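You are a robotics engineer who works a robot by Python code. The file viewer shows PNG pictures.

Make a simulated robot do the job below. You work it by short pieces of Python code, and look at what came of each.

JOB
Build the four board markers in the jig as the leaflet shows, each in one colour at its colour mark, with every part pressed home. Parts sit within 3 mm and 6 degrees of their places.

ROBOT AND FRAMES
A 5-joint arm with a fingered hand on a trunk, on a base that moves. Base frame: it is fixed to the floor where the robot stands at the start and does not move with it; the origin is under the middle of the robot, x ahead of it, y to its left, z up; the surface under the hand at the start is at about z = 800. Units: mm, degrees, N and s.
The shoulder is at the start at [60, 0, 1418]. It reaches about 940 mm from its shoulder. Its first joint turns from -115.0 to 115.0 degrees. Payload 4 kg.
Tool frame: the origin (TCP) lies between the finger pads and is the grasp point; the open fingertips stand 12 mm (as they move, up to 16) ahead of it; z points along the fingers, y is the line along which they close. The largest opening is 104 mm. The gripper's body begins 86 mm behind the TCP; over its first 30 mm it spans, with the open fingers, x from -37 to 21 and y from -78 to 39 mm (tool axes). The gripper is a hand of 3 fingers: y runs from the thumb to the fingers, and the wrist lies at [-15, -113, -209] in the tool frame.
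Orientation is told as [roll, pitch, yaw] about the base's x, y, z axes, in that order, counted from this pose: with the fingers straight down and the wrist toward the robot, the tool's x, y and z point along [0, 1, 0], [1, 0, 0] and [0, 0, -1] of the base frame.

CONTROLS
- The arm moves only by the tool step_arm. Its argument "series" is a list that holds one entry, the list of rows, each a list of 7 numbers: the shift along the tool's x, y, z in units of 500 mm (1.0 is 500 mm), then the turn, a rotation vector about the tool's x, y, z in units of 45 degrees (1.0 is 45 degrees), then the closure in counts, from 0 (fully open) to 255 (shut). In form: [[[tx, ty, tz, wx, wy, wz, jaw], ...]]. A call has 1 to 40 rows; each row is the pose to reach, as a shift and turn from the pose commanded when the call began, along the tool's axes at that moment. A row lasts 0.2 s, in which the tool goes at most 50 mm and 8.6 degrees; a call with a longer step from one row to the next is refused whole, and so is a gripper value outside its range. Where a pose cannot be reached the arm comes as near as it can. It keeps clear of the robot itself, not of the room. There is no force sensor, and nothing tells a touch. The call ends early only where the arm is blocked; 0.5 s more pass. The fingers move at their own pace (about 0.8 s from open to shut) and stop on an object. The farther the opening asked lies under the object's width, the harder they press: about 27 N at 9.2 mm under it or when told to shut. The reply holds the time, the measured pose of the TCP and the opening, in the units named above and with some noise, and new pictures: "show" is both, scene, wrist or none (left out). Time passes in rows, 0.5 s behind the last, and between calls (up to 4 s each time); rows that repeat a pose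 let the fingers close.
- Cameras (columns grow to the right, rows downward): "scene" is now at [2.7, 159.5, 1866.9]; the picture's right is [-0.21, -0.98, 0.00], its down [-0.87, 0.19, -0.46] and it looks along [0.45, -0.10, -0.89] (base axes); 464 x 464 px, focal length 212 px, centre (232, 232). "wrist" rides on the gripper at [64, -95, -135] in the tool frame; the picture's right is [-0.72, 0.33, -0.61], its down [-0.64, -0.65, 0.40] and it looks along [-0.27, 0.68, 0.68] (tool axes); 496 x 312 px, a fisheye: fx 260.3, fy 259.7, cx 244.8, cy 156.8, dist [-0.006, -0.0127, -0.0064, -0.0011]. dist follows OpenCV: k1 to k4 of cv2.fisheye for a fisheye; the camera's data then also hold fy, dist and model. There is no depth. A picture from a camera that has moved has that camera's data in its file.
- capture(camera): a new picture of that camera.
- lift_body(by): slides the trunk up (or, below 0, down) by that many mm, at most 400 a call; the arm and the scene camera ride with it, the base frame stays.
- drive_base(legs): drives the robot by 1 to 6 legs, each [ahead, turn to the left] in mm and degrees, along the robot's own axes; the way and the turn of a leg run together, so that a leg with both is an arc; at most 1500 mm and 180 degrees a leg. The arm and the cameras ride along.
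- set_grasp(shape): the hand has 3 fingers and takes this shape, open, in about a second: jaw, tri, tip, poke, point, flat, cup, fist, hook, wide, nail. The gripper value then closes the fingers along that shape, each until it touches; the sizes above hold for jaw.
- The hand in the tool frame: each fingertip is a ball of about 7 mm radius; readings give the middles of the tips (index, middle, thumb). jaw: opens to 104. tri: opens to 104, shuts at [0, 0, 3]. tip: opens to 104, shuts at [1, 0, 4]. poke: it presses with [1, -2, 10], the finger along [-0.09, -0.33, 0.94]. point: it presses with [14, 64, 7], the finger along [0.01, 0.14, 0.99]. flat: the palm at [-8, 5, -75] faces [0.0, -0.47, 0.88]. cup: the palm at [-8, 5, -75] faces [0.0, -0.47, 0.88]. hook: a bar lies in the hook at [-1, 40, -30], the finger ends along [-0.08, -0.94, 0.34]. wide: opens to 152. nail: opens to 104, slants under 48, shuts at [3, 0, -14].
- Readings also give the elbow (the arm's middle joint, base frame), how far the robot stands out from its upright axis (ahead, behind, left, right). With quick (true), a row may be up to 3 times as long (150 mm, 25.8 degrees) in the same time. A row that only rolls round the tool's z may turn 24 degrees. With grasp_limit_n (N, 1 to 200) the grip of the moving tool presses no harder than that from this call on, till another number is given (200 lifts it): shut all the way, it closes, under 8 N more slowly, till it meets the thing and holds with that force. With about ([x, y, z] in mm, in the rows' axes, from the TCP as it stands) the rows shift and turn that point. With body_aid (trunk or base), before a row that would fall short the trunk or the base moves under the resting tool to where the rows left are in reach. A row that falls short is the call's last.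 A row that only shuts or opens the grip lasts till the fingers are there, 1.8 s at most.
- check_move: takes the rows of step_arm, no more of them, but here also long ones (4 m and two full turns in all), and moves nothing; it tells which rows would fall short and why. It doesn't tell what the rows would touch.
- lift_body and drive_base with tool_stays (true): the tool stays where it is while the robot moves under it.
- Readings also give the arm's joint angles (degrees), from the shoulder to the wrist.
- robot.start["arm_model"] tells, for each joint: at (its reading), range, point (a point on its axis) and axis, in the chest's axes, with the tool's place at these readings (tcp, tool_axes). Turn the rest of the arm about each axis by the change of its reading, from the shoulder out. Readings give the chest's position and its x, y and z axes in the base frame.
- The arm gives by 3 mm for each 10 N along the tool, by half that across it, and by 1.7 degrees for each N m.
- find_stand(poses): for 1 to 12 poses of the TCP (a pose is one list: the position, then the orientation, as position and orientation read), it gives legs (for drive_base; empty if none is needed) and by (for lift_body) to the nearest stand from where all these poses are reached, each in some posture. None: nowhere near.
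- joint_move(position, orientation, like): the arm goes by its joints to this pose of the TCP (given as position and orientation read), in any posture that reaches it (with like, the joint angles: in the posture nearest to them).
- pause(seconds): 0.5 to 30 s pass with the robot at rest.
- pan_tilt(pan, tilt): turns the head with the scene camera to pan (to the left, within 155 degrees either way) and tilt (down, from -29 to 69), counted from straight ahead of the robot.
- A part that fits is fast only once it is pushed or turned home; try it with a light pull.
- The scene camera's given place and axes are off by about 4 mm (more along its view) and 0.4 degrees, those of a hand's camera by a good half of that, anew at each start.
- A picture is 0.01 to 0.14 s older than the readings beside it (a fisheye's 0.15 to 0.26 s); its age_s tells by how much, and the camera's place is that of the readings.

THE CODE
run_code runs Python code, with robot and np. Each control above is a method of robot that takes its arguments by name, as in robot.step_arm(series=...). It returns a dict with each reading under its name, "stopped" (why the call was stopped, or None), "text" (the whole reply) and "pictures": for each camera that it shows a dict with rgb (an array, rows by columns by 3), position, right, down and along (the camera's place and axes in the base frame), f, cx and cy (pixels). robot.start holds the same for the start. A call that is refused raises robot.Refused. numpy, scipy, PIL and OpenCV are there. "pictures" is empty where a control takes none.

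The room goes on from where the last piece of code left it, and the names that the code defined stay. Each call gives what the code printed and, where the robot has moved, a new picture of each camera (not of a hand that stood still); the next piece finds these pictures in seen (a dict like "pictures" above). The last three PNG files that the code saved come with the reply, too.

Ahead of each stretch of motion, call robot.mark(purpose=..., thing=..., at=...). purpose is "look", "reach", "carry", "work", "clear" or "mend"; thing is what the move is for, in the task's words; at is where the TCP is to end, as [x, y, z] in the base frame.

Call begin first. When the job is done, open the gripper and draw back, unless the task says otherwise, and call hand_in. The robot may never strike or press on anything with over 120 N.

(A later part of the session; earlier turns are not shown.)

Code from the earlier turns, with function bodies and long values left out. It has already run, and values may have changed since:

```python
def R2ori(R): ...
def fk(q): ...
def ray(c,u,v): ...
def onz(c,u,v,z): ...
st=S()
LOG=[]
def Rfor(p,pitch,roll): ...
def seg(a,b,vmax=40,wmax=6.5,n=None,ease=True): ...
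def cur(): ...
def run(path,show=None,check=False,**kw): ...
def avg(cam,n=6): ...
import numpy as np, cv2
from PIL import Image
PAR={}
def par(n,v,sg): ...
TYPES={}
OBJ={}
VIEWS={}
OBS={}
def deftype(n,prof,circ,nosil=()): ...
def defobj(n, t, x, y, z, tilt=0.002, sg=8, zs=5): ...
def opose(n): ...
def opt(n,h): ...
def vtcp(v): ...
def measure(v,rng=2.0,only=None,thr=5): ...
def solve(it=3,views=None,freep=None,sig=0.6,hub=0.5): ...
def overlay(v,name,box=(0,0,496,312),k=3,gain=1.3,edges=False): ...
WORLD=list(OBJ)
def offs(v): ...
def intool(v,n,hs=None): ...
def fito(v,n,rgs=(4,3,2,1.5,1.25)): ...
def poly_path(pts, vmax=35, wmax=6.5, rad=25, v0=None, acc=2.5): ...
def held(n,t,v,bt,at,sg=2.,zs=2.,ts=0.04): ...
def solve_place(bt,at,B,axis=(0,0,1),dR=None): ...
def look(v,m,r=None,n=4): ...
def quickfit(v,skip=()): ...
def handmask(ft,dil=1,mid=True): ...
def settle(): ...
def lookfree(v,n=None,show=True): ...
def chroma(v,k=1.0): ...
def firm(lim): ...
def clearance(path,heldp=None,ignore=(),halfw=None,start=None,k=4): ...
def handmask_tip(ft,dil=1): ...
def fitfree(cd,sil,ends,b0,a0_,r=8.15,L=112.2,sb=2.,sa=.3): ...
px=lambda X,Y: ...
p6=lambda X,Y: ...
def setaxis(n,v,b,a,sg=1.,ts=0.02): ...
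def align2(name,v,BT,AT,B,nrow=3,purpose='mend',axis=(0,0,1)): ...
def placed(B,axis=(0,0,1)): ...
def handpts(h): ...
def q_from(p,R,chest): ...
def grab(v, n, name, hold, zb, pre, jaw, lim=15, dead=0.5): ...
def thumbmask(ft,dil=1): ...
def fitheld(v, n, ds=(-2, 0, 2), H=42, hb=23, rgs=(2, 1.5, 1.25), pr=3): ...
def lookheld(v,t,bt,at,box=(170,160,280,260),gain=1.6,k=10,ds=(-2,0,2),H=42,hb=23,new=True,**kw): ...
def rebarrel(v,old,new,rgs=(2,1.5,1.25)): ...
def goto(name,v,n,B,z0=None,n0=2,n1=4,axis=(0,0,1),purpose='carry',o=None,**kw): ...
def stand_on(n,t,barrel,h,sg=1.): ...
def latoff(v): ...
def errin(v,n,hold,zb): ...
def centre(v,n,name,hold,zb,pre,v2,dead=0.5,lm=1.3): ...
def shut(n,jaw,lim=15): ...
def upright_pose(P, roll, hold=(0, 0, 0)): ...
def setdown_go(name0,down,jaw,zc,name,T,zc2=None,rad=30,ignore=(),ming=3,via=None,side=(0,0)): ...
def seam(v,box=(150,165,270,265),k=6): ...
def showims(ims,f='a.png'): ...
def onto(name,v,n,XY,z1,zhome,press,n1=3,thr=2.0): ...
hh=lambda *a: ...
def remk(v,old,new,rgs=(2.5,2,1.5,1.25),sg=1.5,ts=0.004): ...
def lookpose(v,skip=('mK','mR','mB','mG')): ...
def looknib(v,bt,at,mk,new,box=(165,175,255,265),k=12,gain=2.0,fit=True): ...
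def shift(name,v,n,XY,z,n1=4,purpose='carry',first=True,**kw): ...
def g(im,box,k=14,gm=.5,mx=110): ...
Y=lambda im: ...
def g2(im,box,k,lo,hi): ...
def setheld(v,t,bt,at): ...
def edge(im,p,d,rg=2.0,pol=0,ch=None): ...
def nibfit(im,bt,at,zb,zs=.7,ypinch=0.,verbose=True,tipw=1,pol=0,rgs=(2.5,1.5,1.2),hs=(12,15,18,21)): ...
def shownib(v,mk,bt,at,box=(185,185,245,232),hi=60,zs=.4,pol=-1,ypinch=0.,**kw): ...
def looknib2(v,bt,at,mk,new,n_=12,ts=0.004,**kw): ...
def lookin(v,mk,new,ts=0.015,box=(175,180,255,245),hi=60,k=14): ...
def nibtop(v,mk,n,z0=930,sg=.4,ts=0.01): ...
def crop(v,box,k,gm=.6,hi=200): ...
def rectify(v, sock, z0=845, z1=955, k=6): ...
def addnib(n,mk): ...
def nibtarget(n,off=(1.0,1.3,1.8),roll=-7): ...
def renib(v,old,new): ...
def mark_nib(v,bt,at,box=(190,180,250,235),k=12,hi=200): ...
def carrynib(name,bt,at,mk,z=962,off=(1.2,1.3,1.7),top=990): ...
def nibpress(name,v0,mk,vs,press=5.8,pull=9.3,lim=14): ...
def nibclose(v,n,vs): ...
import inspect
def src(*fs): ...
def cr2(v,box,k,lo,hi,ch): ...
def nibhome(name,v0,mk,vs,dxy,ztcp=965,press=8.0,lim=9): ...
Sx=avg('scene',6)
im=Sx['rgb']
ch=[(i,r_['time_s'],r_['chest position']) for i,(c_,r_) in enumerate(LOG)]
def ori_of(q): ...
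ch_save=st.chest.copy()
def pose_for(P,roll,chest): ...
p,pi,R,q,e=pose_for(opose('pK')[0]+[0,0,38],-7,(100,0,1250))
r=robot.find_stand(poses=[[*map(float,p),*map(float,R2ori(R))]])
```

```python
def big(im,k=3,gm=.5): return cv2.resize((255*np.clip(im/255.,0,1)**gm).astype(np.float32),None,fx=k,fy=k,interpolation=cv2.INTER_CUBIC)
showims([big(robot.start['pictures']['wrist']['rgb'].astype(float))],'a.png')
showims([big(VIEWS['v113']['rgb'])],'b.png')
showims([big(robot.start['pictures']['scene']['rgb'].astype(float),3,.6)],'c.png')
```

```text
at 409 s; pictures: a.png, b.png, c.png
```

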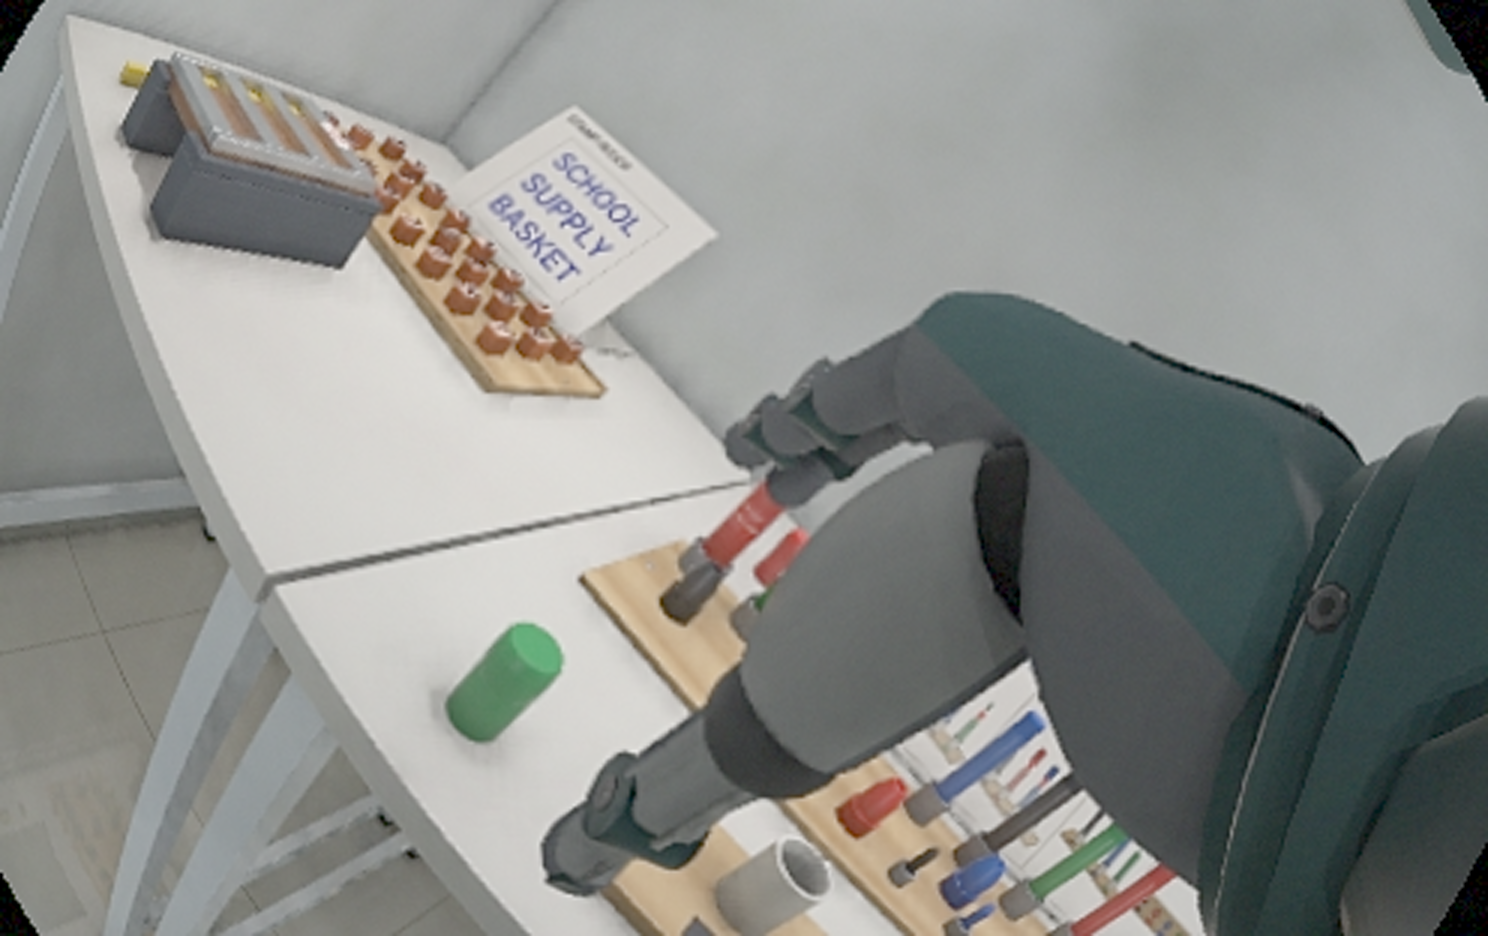

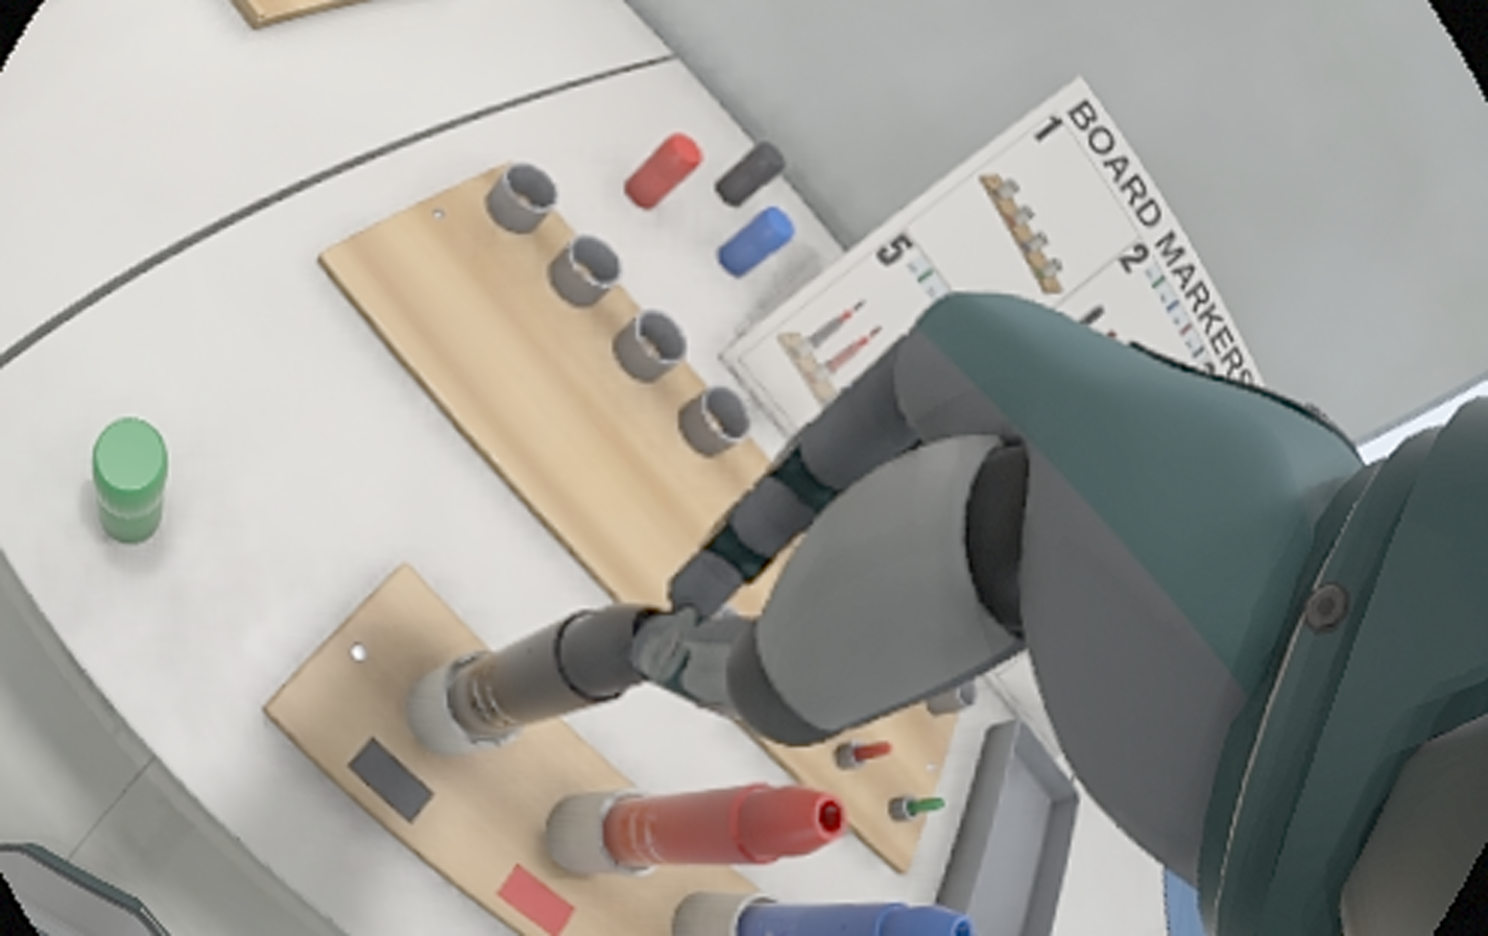

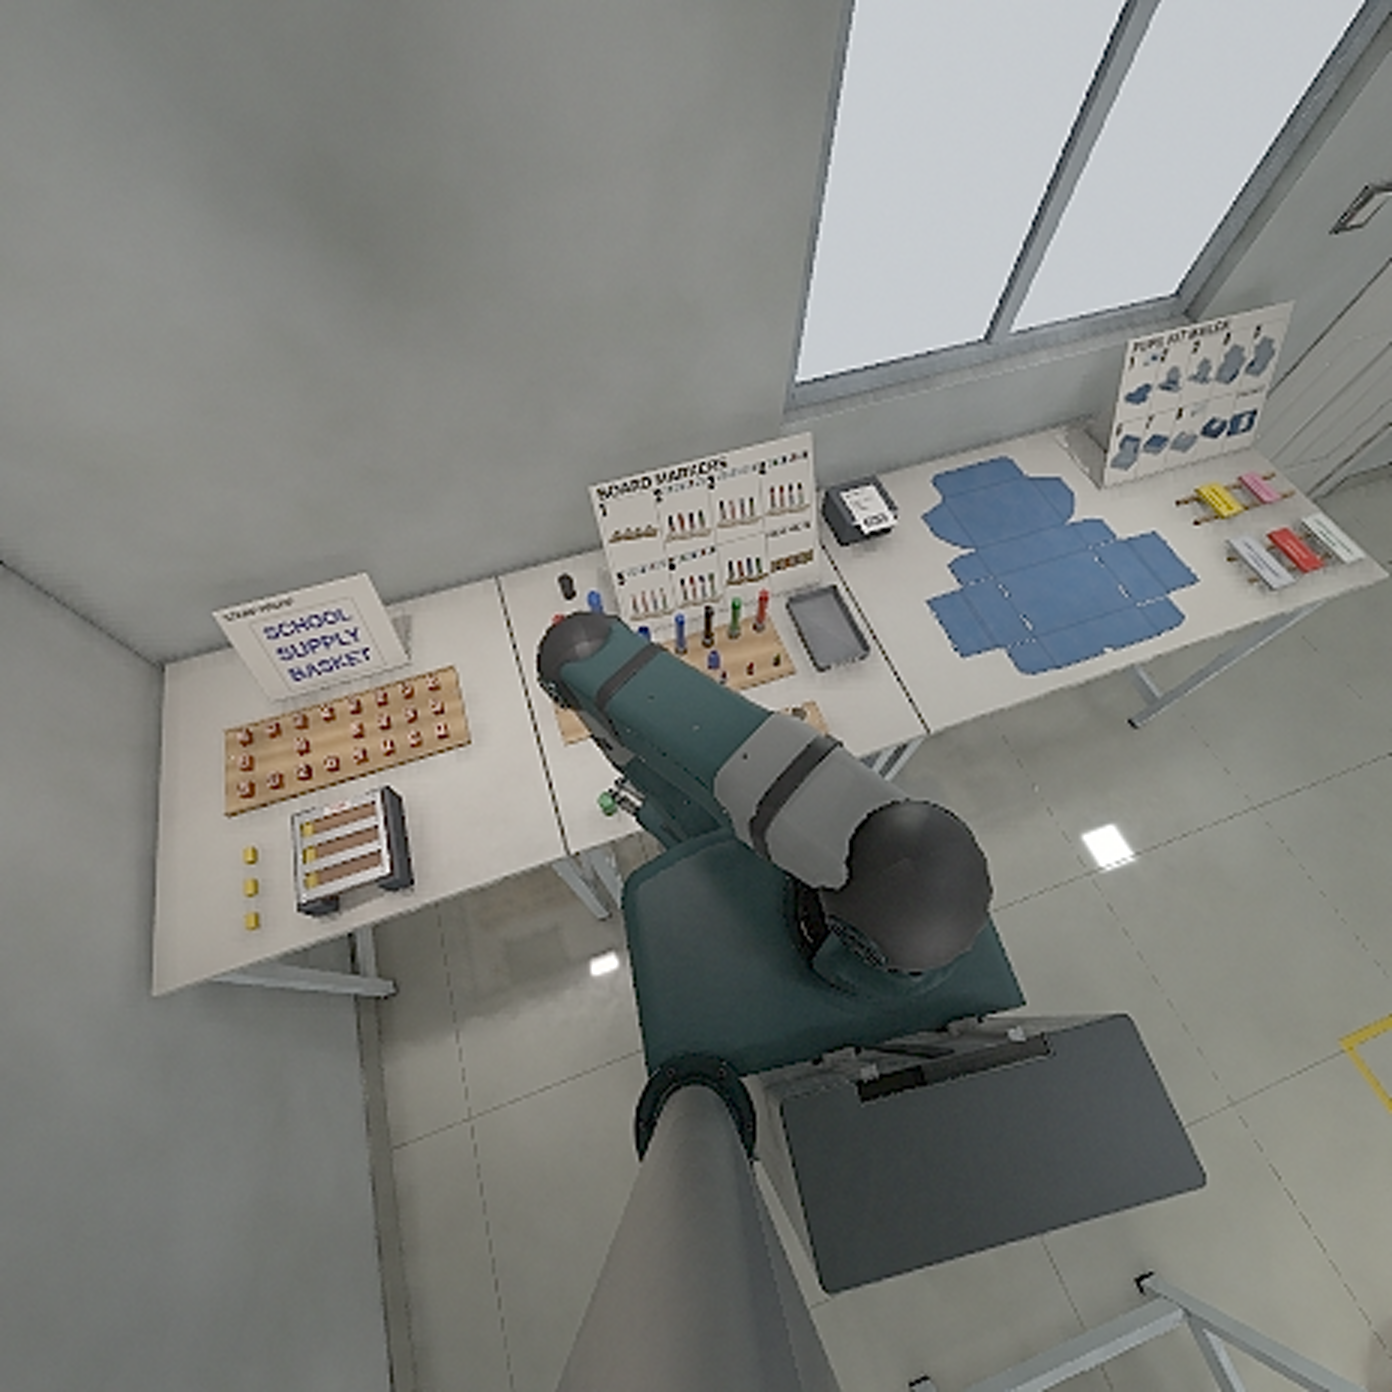

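```python
print({k:round(PAR[k],2) for k in PAR if k.startswith('p_')})
addnib('jnG2','mG5'); print(WORLD)
HC=np.array([0.3,0.5,2.7]); ZC=36.
def captarget(n,roll,off=(1.0,1.0,1.8),jaw=140):
    p,pi,ro=upright_pose(opt(n,ZC),roll,HC); return (p-np.array(off),pi,ro,jaw)
T=captarget('pG',-40); print(T, Rfor(*T[:3])[1].round(1))
SHAPE='jaw'
A=(np.r_[st.p[:2],1003],st.pitch,st.roll,0)
pts=[A,(np.array([385,160,1003.]),(st.pitch+3*T[1])/4,(st.roll+3*T[2])/4,110),(np.r_[T[0][:2],905],T[1],T[2],T[3]),T]
path=poly_path(pts,vmax=42,rad=[70,45],acc=3.5); clearance(path,start=A,ignore=('pG',),k=6); print(len(path)); print(np.round([np.r_[x[0],x[1:]] for x in path]))
clearance(path,start=A,k=2)
SHAPE='tip'
```

```text
{'p_r': np.float64(13.75), 'p_rt': np.float64(13.8), 'p_h': np.float64(9.7), 'p_H': np.float64(50.2)}
['hbR', 'hbG', 'hbK', 'hbB', 'hcB', 'hcK', 'hcG', 'hcR', 'hnK', 'hnB', 'hnR', 'hnG', 'pR', 'pB', 'pK', 'pG', 'sK', 'sR', 'sB', 'sG', 'mK14', 'mR9', 'mB5', 'mG5', 'jnK3', 'jnB2', 'jnR2', 'jnG2']
(array([359.84736783, 232.60369804, 837.19790323]), np.float64(135.48016498685533), -40, 140) [-32.2  89.    0.  101.3   0.  -54.8 -40. ]
gaps [('jnK3', 29.4, 'hand0', [402.0, 81.0, 1003.0]), ('jnR2', 38.2, 'hand0', [415.0, 18.0, 1003.0]), ('mK14', 43.7, 'hand0', [402.0, 81.0, 1003.0]), ('jnB2', 46.4, 'hand0', [429.0, -47.0, 1003.0]), ('mR9', 48.6, 'hand0', [415.0, 18.0, 1003.0]), ('jnG2', 50.0, 'hand4', [439.0, -98.0, 1003.0])]
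19
[[ 444. -121. 1003.  143.   -7.    2.]
 [ 442. -108. 1003.  142.   -8.    7.]
 [ 437.  -87. 1003.  142.  -10.   14.]
 [ 432.  -61. 1003.  141.  -12.   25.]
 [ 426.  -34. 1003.  141.  -15.   35.]
 [ 420.   -7. 1003.  140.  -17.   45.]
 [ 415.   18. 1003.  140.  -19.   55.]
 [ 410.   44. 1003.  139.  -21.   65.]
 [ 404.   69. 1003.  139.  -24.   75.]
 [ 399.   94. 1003.  139.  -26.   84.]
 [ 393.  119. 1001.  138.  -28.   94.]
 [ 388.  144.  994.  138.  -30.  104.]
 [ 381.  168.  981.  137.  -33.  114.]
 [ 374.  192.  959.  136.  -35.  123.]
 [ 366.  215.  927.  136.  -38.  133.]
 [ 361.  229.  890.  136.  -40.  139.]
 [ 360.  233.  861.  135.  -40.  140.]
 [ 360.  233.  843.  135.  -40.  140.]
 [ 360.  233.  837.  135.  -40.  140.]]
gaps [('pG', 7.8, 'hand0', [360.0, 233.0, 852.0]), ('jnK3', 29.4, 'hand0', [402.0, 81.0, 1003.0])]
at 409 s; pictures: none, as the robot has not moved
```

```python
p0=st.p+[0,0,-5.6]; j=st.jaw
robot.mark(purpose='work',thing='green nib',at=p0.tolist()); run(seg(cur(),(p0,st.pitch,st.roll,j),n=2))
A=(np.r_[p0[:2],998],st.pitch,st.roll,200)
robot.mark(purpose='clear',thing='green nib',at=A[0].tolist())
rel=[(p0,st.pitch,st.roll,226),(p0+[0,0,1],st.pitch,st.roll,205)]
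run(rel+seg(rel[-1],A,n=3))
robot.mark(purpose='reach',thing='green cap',at=T[0].tolist())
r=robot.set_grasp(shape='jaw'); st.last=r; st.jaw=0; SHAPE='jaw'; print(r['fingertips'],r['position'])
pts=[cur(),(np.array([385,160,1000.]),(st.pitch+3*T[1])/4,(st.roll+3*T[2])/4,110),(np.r_[T[0][:2],905],T[1],T[2],T[3]),T]
path=poly_path(pts,vmax=42,rad=[70,45],acc=3.5); g=clearance(path,ignore=('pG',))
path=path[:-2]; 
H_=(T[0]+[0,0,32],)+T[1:]
pts[-1]=H_; pts[-2]=(np.r_[T[0][:2],915],)+T[1:]; path=poly_path(pts,vmax=42,rad=[70,40],acc=3.5); g=clearance(path)
run(path,grasp_limit_n=15); lookfree('v153','pG'); print(offs('v153'))
```

```text
{'time_s': 410.1, 'position': [445.2, -124.3, 960.0], 'orientation': [-3.8, -0.4, -10.8], 'width': 5.4, 'joint angles': [15.9, 66.0, 0.0, 111.8, 0.0, -35.3, -6.4], 'chest position': [-89.5, -0.1, 1418.5], 'stopped': None}
  err [0.1 0.6 0.1] [ 0.2 -0.2  0.1]
{'time_s': 411.9, 'position': [446.3, -123.7, 998.0], 'orientation': [-3.8, -0.4, -10.8], 'width': 22.9, 'joint angles': [15.9, 59.5, 0.0, 116.0, 0.0, -33.0, -6.4], 'chest position': [-89.5, -0.1, 1418.5], 'stopped': None}
  err [1.2 1.2 0. ] [ 0.2 -0.2  0.1]
[[5.8, 56.9, 3.0], [-11.1, 51.9, 3.4], [0.5, -58.1, 1.9]] [446.7, -123.9, 997.8]
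gaps [('jnK3', 26.2, 'hand0', [402.0, 81.0, 999.0]), ('jnR2', 35.3, 'hand0', [415.0, 18.0, 999.0]), ('mK14', 40.2, 'hand0', [402.0, 81.0, 999.0]), ('jnB2', 43.6, 'hand0', [429.0, -47.0, 999.0])]
gaps [('pG', 12.7, 'hand0', [360.0, 233.0, 869.0]), ('jnK3', 26.6, 'hand0', [403.0, 74.0, 999.0]), ('jnR2', 35.3, 'hand0', [416.0, 13.0, 999.0]), ('mK14', 40.4, 'hand0', [403.0, 74.0, 999.0])]
{'time_s': 418.7, 'position': [361.4, 232.8, 870.1], 'orientation': [-26.7, -0.2, 62.9], 'width': 45.4, 'joint angles': [-32.3, 83.6, 0.0, 106.8, 0.0, -55.0, -39.7], 'chest position': [-89.3, 0.0, 1418.5], 'stopped': None}
  err [1.6 0.2 0.9] [ 0.2 -0.  -0.2]
settled 419.2 [361.1, 232.9, 870.2] [-26.7, -0.2, 62.9] 45.4 [[6.1, 29.7, 3.9], [-10.9, 29.6, 4.3], [0.4, -31.0, 3.3]]
{'v153': 0.34}
v153 dpose [0.2, -0.26, -0.37] [ 0.01 -0.08  0.04] offs [0.86 0.31 0.99]
pG in tool: axis at z=0 [-0.84  1.19] base [30.61  0.88 62.67] tilt [-25.7    0.25]
[0.86242349 0.30527379 0.99166317]
at 419 s; pictures: scene, wrist, a.png
```

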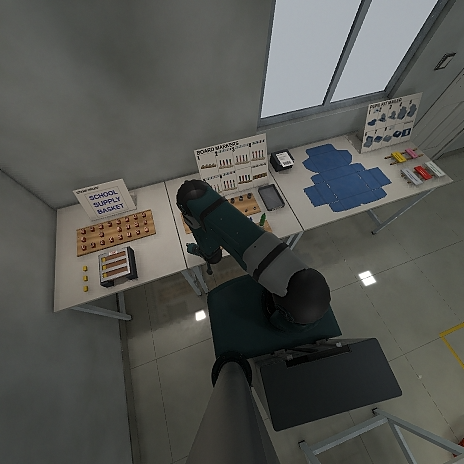

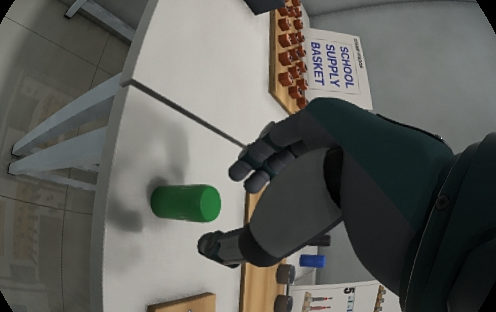

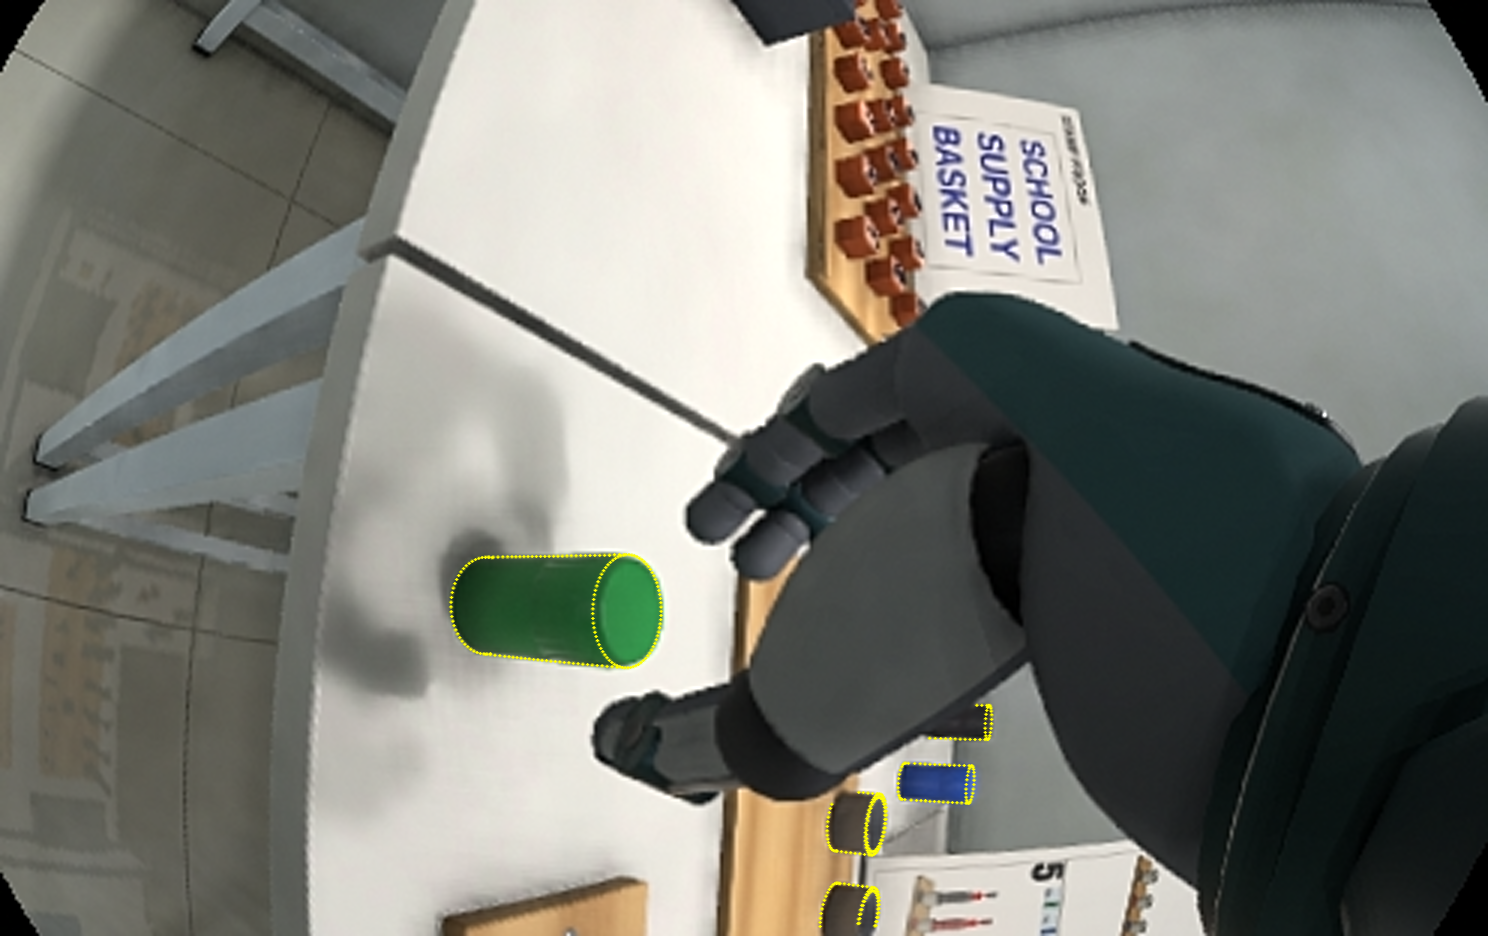

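```python
def caperr(v,n):
    p,R=vtcp(v); d=opt(n,ZC)-(p+R@HC); y=R[:,1]*[1,1,0]; y/=np.linalg.norm(y); l=np.array([-y[1],y[0],0]); print('err world',d.round(2),'lateral %.2f closing %.2f'%(d@l,d@y)); return d
def recap(v,old,new):
    b=opose(old)[0]; o=OBJ[old]; defobj(new,o['t'],b[0],b[1],'zt' if 'zt' in PAR else b[2],tilt=0.001,sg=1.5); V=VIEWS[v]; V['objs'][V['objs'].index(old)]=new; WORLD[WORLD.index(old)]=new
    OBS[v]=[g for g in OBS[v] if g['o']!=old]; fito(v,new,(2.5,2,1.5,1.25)); print(new,opose(new)[0].round(2))
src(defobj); print(OBJ['pG'])
d=caperr('v153','pG')
tgt=st.p+d+[0,0,-0.5]; robot.mark(purpose='reach',thing='green cap',at=tgt.tolist())
run(seg(cur(),(tgt,st.pitch,st.roll,160),n=4)); lookfree('v154','pG',False); overlay('v154','a.png',(150,140,290,270),8,1.5); d=caperr('v154','pG'); print(offs('v154'))
```

```text
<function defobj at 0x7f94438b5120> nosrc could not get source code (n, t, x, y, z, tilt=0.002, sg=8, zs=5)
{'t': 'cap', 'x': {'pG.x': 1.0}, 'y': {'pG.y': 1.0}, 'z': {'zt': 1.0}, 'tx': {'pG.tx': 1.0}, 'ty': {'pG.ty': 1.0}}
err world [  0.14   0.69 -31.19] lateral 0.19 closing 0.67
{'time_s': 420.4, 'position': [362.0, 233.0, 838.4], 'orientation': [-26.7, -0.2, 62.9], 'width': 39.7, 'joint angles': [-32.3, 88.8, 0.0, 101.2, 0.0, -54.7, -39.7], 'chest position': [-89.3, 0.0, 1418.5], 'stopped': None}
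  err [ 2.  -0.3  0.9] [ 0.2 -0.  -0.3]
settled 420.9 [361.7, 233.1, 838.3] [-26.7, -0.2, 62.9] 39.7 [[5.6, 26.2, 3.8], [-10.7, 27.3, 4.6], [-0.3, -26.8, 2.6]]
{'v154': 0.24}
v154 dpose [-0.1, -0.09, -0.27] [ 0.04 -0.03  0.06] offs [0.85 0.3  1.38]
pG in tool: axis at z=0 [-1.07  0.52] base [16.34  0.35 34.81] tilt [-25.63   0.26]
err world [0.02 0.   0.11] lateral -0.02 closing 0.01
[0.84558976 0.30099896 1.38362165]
at 421 s; pictures: scene, wrist, a.png
```

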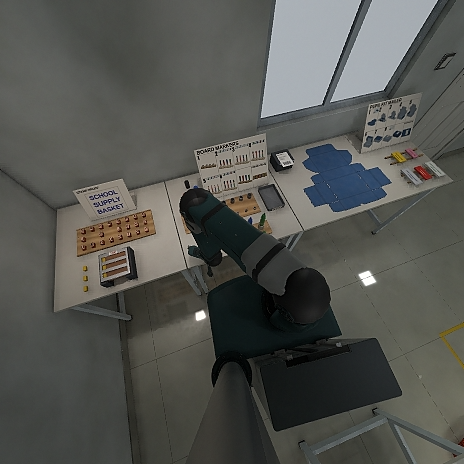

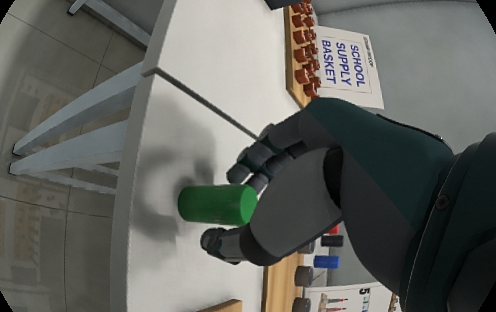

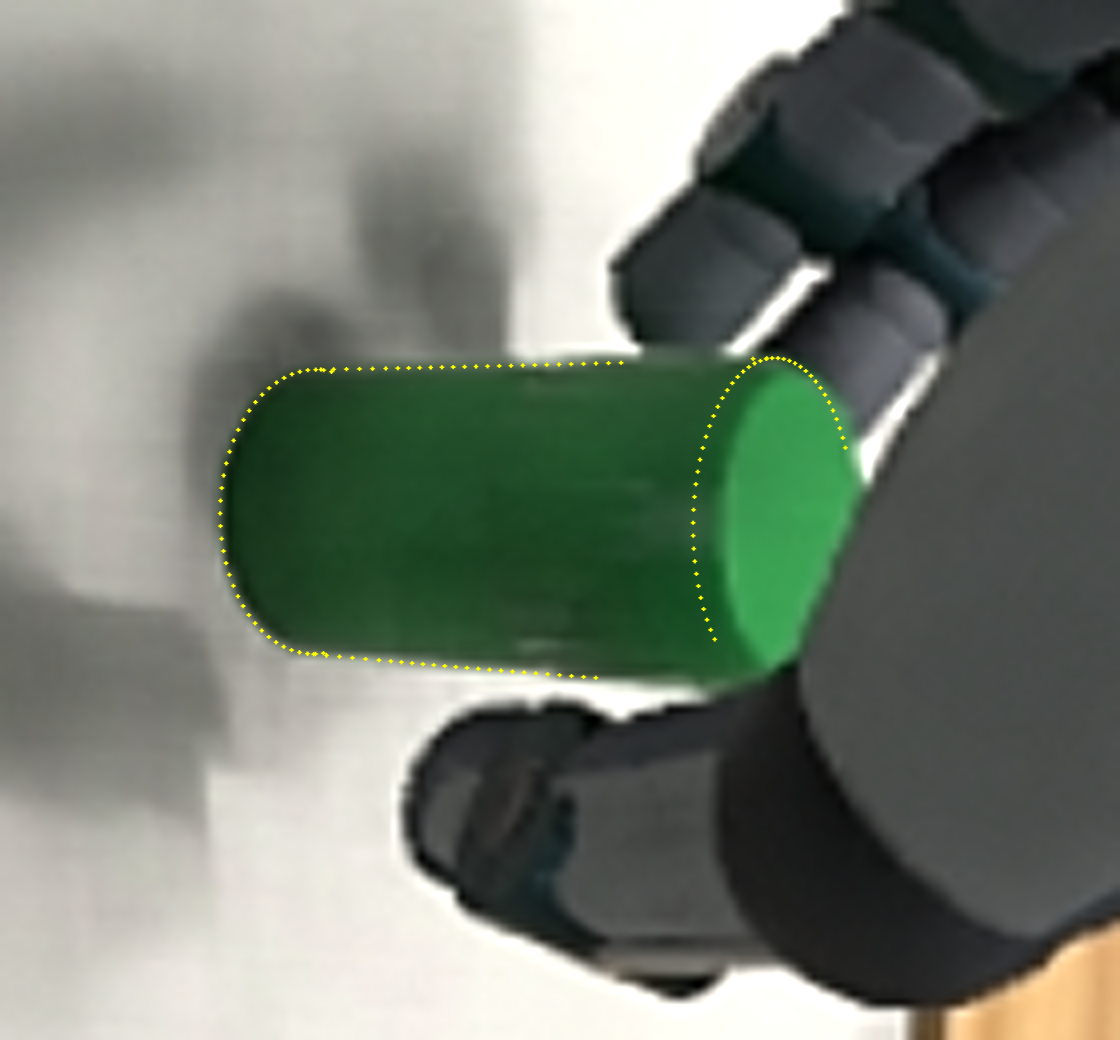

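```python
bt,at=intool('v154','pG')
robot.mark(purpose='reach',thing='green cap',at=st.p.tolist())
r=run([(st.p,st.pitch,st.roll,j) for j in (182,206,206)],grasp_limit_n=15); WORLD.remove('pG'); settle()
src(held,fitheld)
def lookcap(v,bt,at,mk=None,new=None,box=(140,150,280,265),sg=1.,zs=.7,ts=.03):
    n='H'+v; look(v,handmask(st.last['fingertips']),n=6); held(n,'cap',v,bt,at,sg=sg,zs=zs,ts=ts); quickfit(v,[n]+[m for m in WORLD if m[0]=='m'])
    return n
o=lookheld('v155','cap',bt,at,box=(150,150,280,260),k=9,ds=(-1,0,1),H=50,hb=0,sg=1.,zs=.5,ts=.03); print(o)
```

```text
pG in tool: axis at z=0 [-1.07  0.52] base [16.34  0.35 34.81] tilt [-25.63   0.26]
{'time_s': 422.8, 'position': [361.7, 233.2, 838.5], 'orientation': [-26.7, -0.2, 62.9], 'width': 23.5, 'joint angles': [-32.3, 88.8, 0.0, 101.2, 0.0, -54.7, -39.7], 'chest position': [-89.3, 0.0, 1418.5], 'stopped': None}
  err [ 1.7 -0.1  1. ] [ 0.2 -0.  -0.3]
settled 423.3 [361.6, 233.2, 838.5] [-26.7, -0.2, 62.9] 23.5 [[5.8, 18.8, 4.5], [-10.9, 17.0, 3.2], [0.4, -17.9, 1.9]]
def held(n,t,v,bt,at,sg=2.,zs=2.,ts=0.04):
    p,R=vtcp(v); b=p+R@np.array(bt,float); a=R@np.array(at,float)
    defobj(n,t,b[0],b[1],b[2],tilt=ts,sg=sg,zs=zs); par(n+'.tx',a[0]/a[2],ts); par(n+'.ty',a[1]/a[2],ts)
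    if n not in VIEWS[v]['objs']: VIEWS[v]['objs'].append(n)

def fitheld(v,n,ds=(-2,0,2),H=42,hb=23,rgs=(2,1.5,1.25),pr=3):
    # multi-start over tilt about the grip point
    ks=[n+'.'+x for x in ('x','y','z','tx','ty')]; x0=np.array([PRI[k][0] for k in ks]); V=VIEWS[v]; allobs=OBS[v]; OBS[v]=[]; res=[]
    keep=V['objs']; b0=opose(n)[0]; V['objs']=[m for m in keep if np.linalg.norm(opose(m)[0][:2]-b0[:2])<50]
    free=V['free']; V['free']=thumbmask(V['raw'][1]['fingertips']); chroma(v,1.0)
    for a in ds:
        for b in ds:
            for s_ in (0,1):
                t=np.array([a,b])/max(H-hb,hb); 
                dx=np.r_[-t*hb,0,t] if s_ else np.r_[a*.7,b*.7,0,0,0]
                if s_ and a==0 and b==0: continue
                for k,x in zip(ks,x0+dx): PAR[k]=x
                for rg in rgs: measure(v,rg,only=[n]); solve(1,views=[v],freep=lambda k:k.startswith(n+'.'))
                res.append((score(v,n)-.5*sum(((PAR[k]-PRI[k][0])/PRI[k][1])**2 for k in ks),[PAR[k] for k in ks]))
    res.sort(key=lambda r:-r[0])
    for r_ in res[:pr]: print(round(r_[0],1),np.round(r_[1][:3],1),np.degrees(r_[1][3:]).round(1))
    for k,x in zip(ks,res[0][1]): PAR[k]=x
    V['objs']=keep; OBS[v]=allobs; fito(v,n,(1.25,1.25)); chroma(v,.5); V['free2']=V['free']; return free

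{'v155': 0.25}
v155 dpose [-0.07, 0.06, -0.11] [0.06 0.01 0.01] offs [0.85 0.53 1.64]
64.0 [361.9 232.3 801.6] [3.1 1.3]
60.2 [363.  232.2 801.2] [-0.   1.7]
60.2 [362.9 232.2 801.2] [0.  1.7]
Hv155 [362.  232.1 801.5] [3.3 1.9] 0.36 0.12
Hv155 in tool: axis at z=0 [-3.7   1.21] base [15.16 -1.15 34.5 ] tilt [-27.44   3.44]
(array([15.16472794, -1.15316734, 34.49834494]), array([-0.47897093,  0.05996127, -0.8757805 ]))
at 423 s; pictures: scene, wrist, a.png
```

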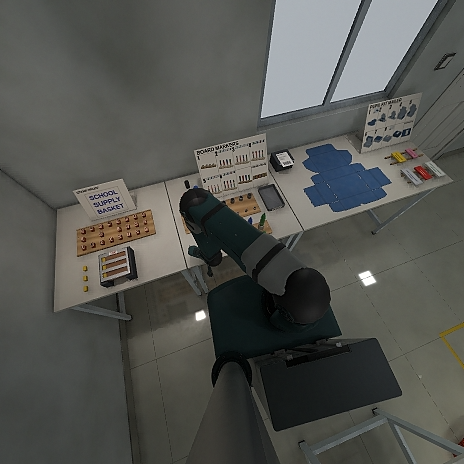

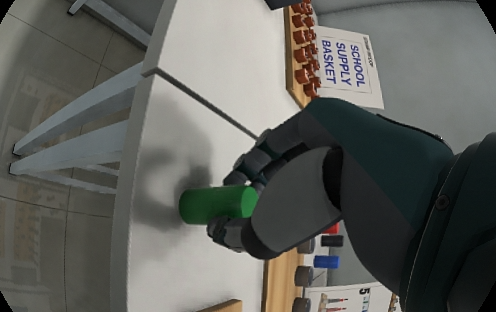

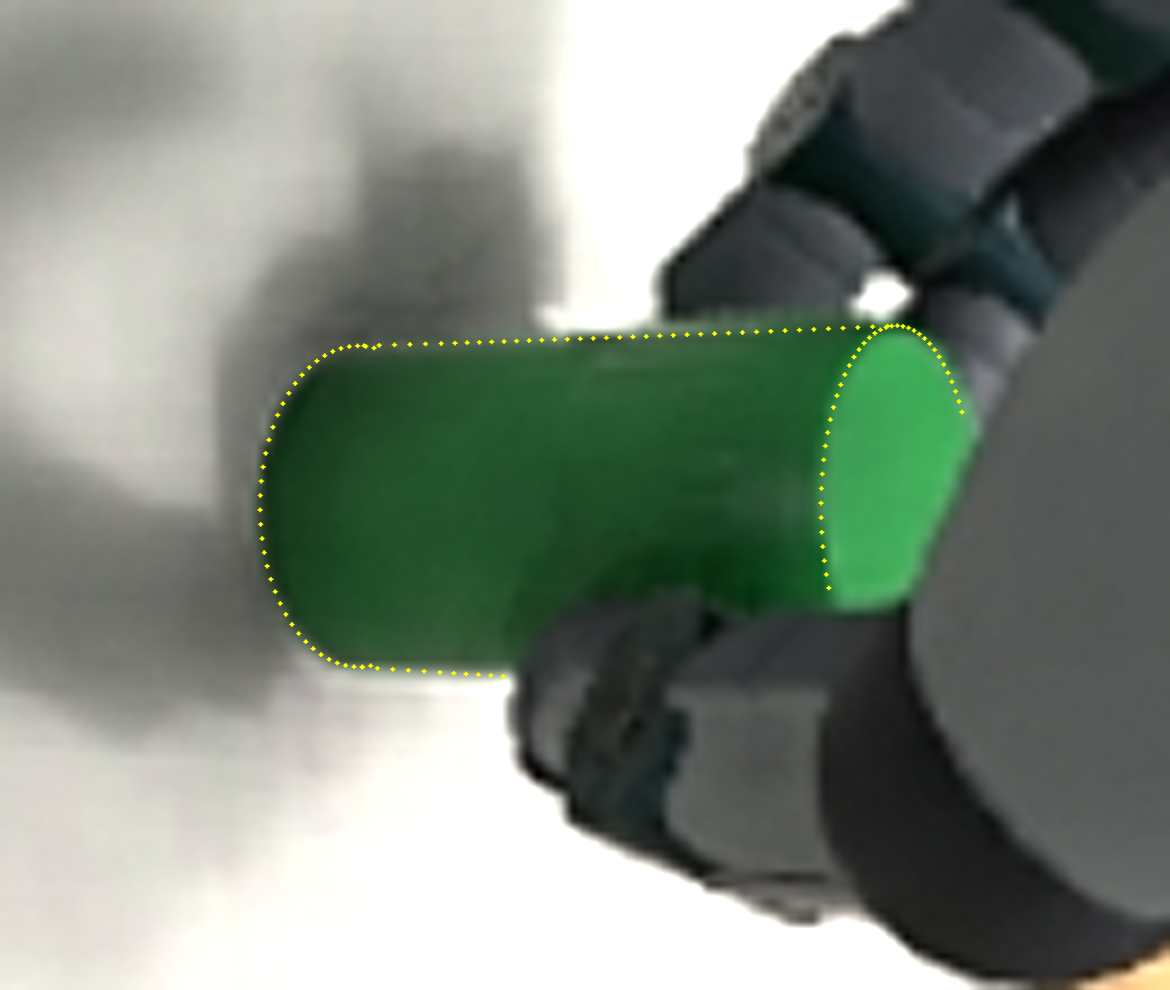

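```python
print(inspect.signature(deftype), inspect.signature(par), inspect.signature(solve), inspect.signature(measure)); print(TYPES['mk']); print(TYPES['nib'])
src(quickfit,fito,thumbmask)
showims([crop('v153',(140,170,235,235),14,gm=.6,hi=180)],'a.png')
```

```text
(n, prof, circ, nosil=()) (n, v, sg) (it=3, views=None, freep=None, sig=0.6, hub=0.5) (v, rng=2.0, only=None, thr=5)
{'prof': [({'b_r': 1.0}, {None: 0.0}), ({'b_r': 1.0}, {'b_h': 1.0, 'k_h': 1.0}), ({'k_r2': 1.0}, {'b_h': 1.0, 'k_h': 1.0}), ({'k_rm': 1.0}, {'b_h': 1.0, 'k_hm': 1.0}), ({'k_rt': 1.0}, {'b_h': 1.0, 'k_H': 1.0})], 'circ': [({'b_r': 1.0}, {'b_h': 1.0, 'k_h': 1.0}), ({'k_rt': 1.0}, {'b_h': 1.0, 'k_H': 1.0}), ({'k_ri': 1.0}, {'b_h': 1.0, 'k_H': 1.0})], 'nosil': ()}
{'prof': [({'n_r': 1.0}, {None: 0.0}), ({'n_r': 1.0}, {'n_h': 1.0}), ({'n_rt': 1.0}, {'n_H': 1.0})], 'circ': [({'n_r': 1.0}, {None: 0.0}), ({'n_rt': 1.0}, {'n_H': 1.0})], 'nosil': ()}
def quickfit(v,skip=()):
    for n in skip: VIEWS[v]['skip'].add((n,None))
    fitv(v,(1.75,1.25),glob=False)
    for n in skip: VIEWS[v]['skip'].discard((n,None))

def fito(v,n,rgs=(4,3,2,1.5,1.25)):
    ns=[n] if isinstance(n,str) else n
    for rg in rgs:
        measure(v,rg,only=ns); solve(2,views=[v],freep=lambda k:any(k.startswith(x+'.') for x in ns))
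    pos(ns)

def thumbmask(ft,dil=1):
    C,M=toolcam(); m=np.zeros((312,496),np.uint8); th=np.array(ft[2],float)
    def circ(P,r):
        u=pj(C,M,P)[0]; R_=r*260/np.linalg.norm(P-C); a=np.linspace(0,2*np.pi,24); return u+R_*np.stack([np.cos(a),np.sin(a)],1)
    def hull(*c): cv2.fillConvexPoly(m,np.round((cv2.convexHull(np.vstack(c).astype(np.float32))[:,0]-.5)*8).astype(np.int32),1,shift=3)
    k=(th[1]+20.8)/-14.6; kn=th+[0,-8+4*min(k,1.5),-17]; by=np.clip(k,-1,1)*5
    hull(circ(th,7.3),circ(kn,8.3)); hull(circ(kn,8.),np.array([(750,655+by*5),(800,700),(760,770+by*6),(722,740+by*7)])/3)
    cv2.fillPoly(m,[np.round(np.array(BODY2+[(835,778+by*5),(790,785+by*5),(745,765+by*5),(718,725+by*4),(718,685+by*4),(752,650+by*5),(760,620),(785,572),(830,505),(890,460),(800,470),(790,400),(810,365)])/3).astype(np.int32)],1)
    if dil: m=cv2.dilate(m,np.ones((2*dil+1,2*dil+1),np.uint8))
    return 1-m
at 423 s; pictures: a.png
```

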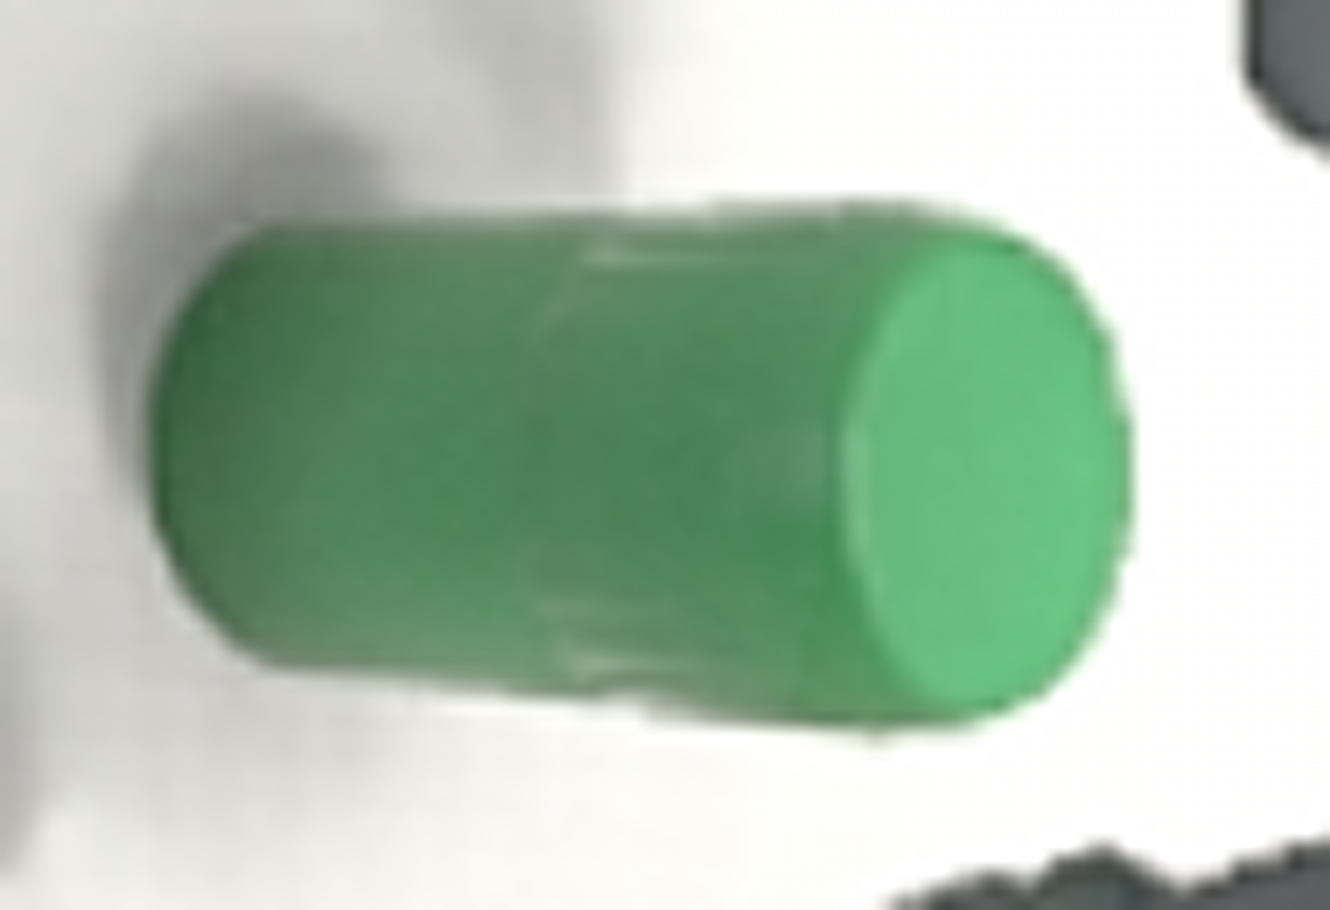

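```python
par('q_r',13.8,.3); par('q_h',48.5,1.5); par('q_rt',12.4,1.); par('q_H',51.3,1.5)
TYPES['cap2']={'prof':[({'q_r':1.},{None:0.}),({'q_r':1.},{'q_h':1.}),({'q_rt':1.},{'q_H':1.})],'circ':[({'q_r':1.},{None:0.}),({'q_rt':1.},{'q_H':1.})],'nosil':()}
defobj('qG','cap2',361.9,233.6,'zt',tilt=0.001,sg=1.0)
for v in ('v153','v154'):
    V=VIEWS[v]; V['objs'][V['objs'].index('pG')]='qG'; OBS[v]=[g for g in OBS[v] if g['o']!='pG']; V['free']=thumbmask(V['raw'][1]['fingertips']); chroma(v,1.)
for rg in (2.5,2,1.5,1.25,1.25):
    for v in ('v153','v154'): measure(v,rg,only=['qG'])
    solve(2,views=['v153','v154'],freep=lambda k:k.startswith('qG.') or k.startswith('q_'))
print({k:round(PAR[k],2) for k in PAR if k.startswith('q_')},opose('qG')[0])
overlay('v154','b.png',(165,170,270,240),10,1.5)
bt,at=intool('v154','qG')
v='v155'; VIEWS[v]['objs'].remove('Hv155'); OBS[v]=[g for g in OBS[v] if g['o']!='Hv155']
o=lookheld('v155','cap2',bt,at,box=(165,170,270,240),k=10,ds=(-1,0,1),H=50,hb=0,sg=1.,zs=.5,ts=.03,new=False); print(o)
```

```text
{'q_r': np.float64(13.9), 'q_h': np.float64(48.27), 'q_rt': np.float64(12.51), 'q_H': np.float64(51.77)} [362.02104491 233.72510482 800.45246075]
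qG in tool: axis at z=0 [-1.11  0.66] base [16.3   0.49 34.83] tilt [-25.62   0.26]
{'v155': 0.25}
v155 dpose [-0.06, 0.07, -0.12] [0.06 0.01 0.01] offs [0.86 0.54 1.64]
78.6 [363.3 232.3 801.2] [-0.6  1.8]
78.3 [363.2 232.3 801.2] [-0.5  1.8]
78.3 [363.3 232.3 801.2] [-0.6  1.8]
Hv155 [363.3 232.2 801.2] [-0.5  1.9] 0.35 0.12
Hv155 in tool: axis at z=0 [-2.25  0.73] base [14.34 -0.46 35.26] tilt [-24.38   1.75]
(array([14.34251754, -0.45778552, 35.25734825]), array([-0.42553862,  0.03046202, -0.90442741]))
at 423 s; pictures: b.png, a.png
```

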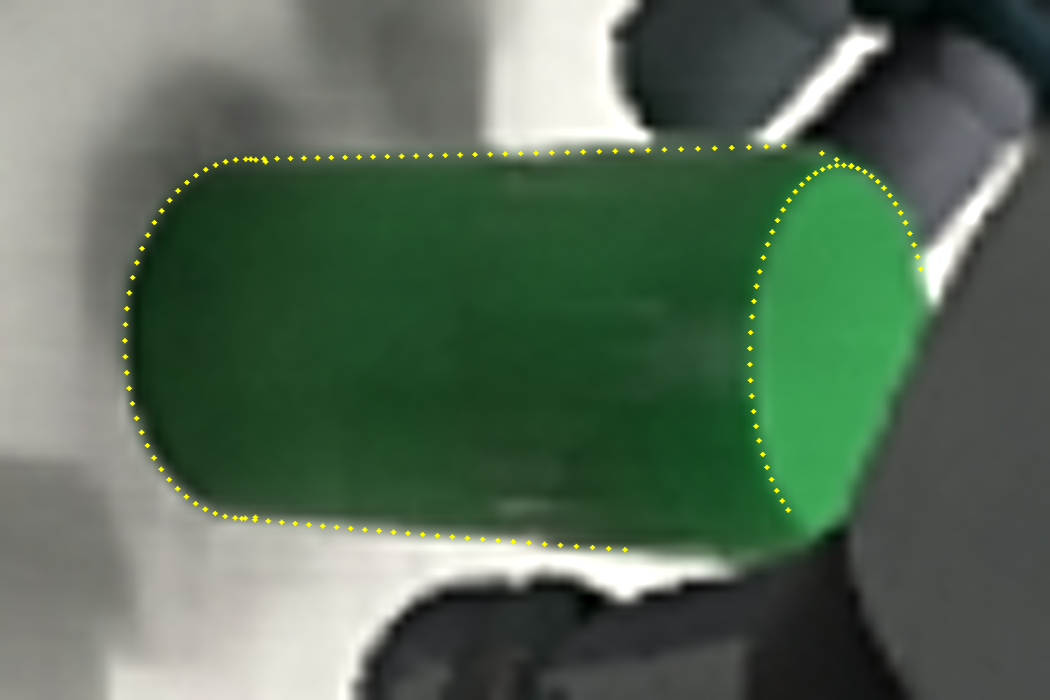

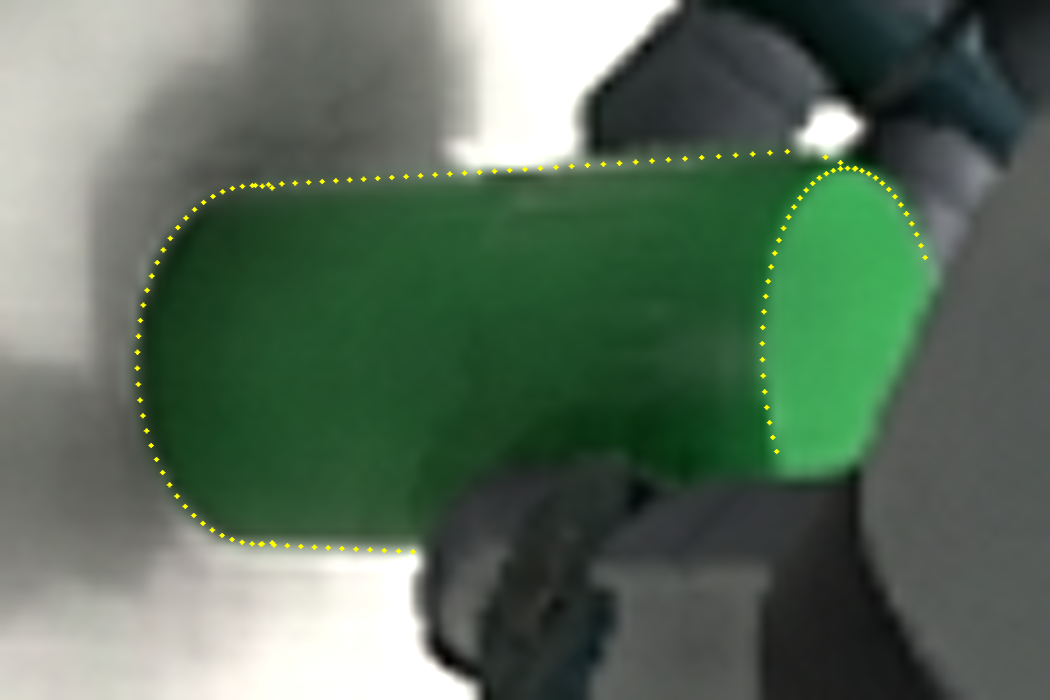

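```python
bt,at=o
def capcarry(name,bt,at,mk,z=974,off=(0.8,0.8,1.5),via=None,top=992,lift=70,vmax=35,dry=False,r0=None):
    M_=opt(mk,136.4); p,pi,ro=solve_place(bt,at,np.r_[M_[:2],z]); tgt=p-np.array(off); j=st.jaw; p0=st.p.copy(); zt_=tgt[2]+top-z
    pts=[cur(),(p0+[0,0,lift],st.pitch,st.roll,j)]+([(np.r_[via,zt_],(st.pitch+pi)/2,(st.roll+ro)/2,j)] if via is not None else [])+[(np.r_[tgt[:2],zt_],pi,ro,j),(tgt,pi,ro,j)]
    path=poly_path(pts,vmax=vmax,rad=[r0 or lift*.7]+([70] if via is not None else [])+[top-z],acc=4); g=clearance(path[1:],(bt,at,52,14),halfw=13,start=path[0]); print(len(path),tgt,pi,ro,Rfor(tgt,pi,ro)[1].round())
    if dry: return path
    if g<5: raise Exception('too near')
    robot.mark(purpose='carry',thing=name,at=tgt.tolist()); return run(path)
path=capcarry('green cap',bt,at,'mG5',via=(385,165),dry=True)
```

```text
gaps [('jnG2', 6.6, 'part', [444.0, -123.0, 1011.0]), ('mG5', 23.5, 'part', [444.0, -123.0, 1011.0]), ('jnK3', 23.6, 'part', [396.0, 112.0, 1027.0]), ('jnR2', 24.7, 'part', [416.0, 13.0, 1029.0])]
19 [ 443.77914557 -123.14988443 1010.50418169] 134.74759843445887 -36.824511301736635 [ 14.  60.   0. 121.   0. -45. -37.]
at 423 s; pictures: none, as the robot has not moved
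```

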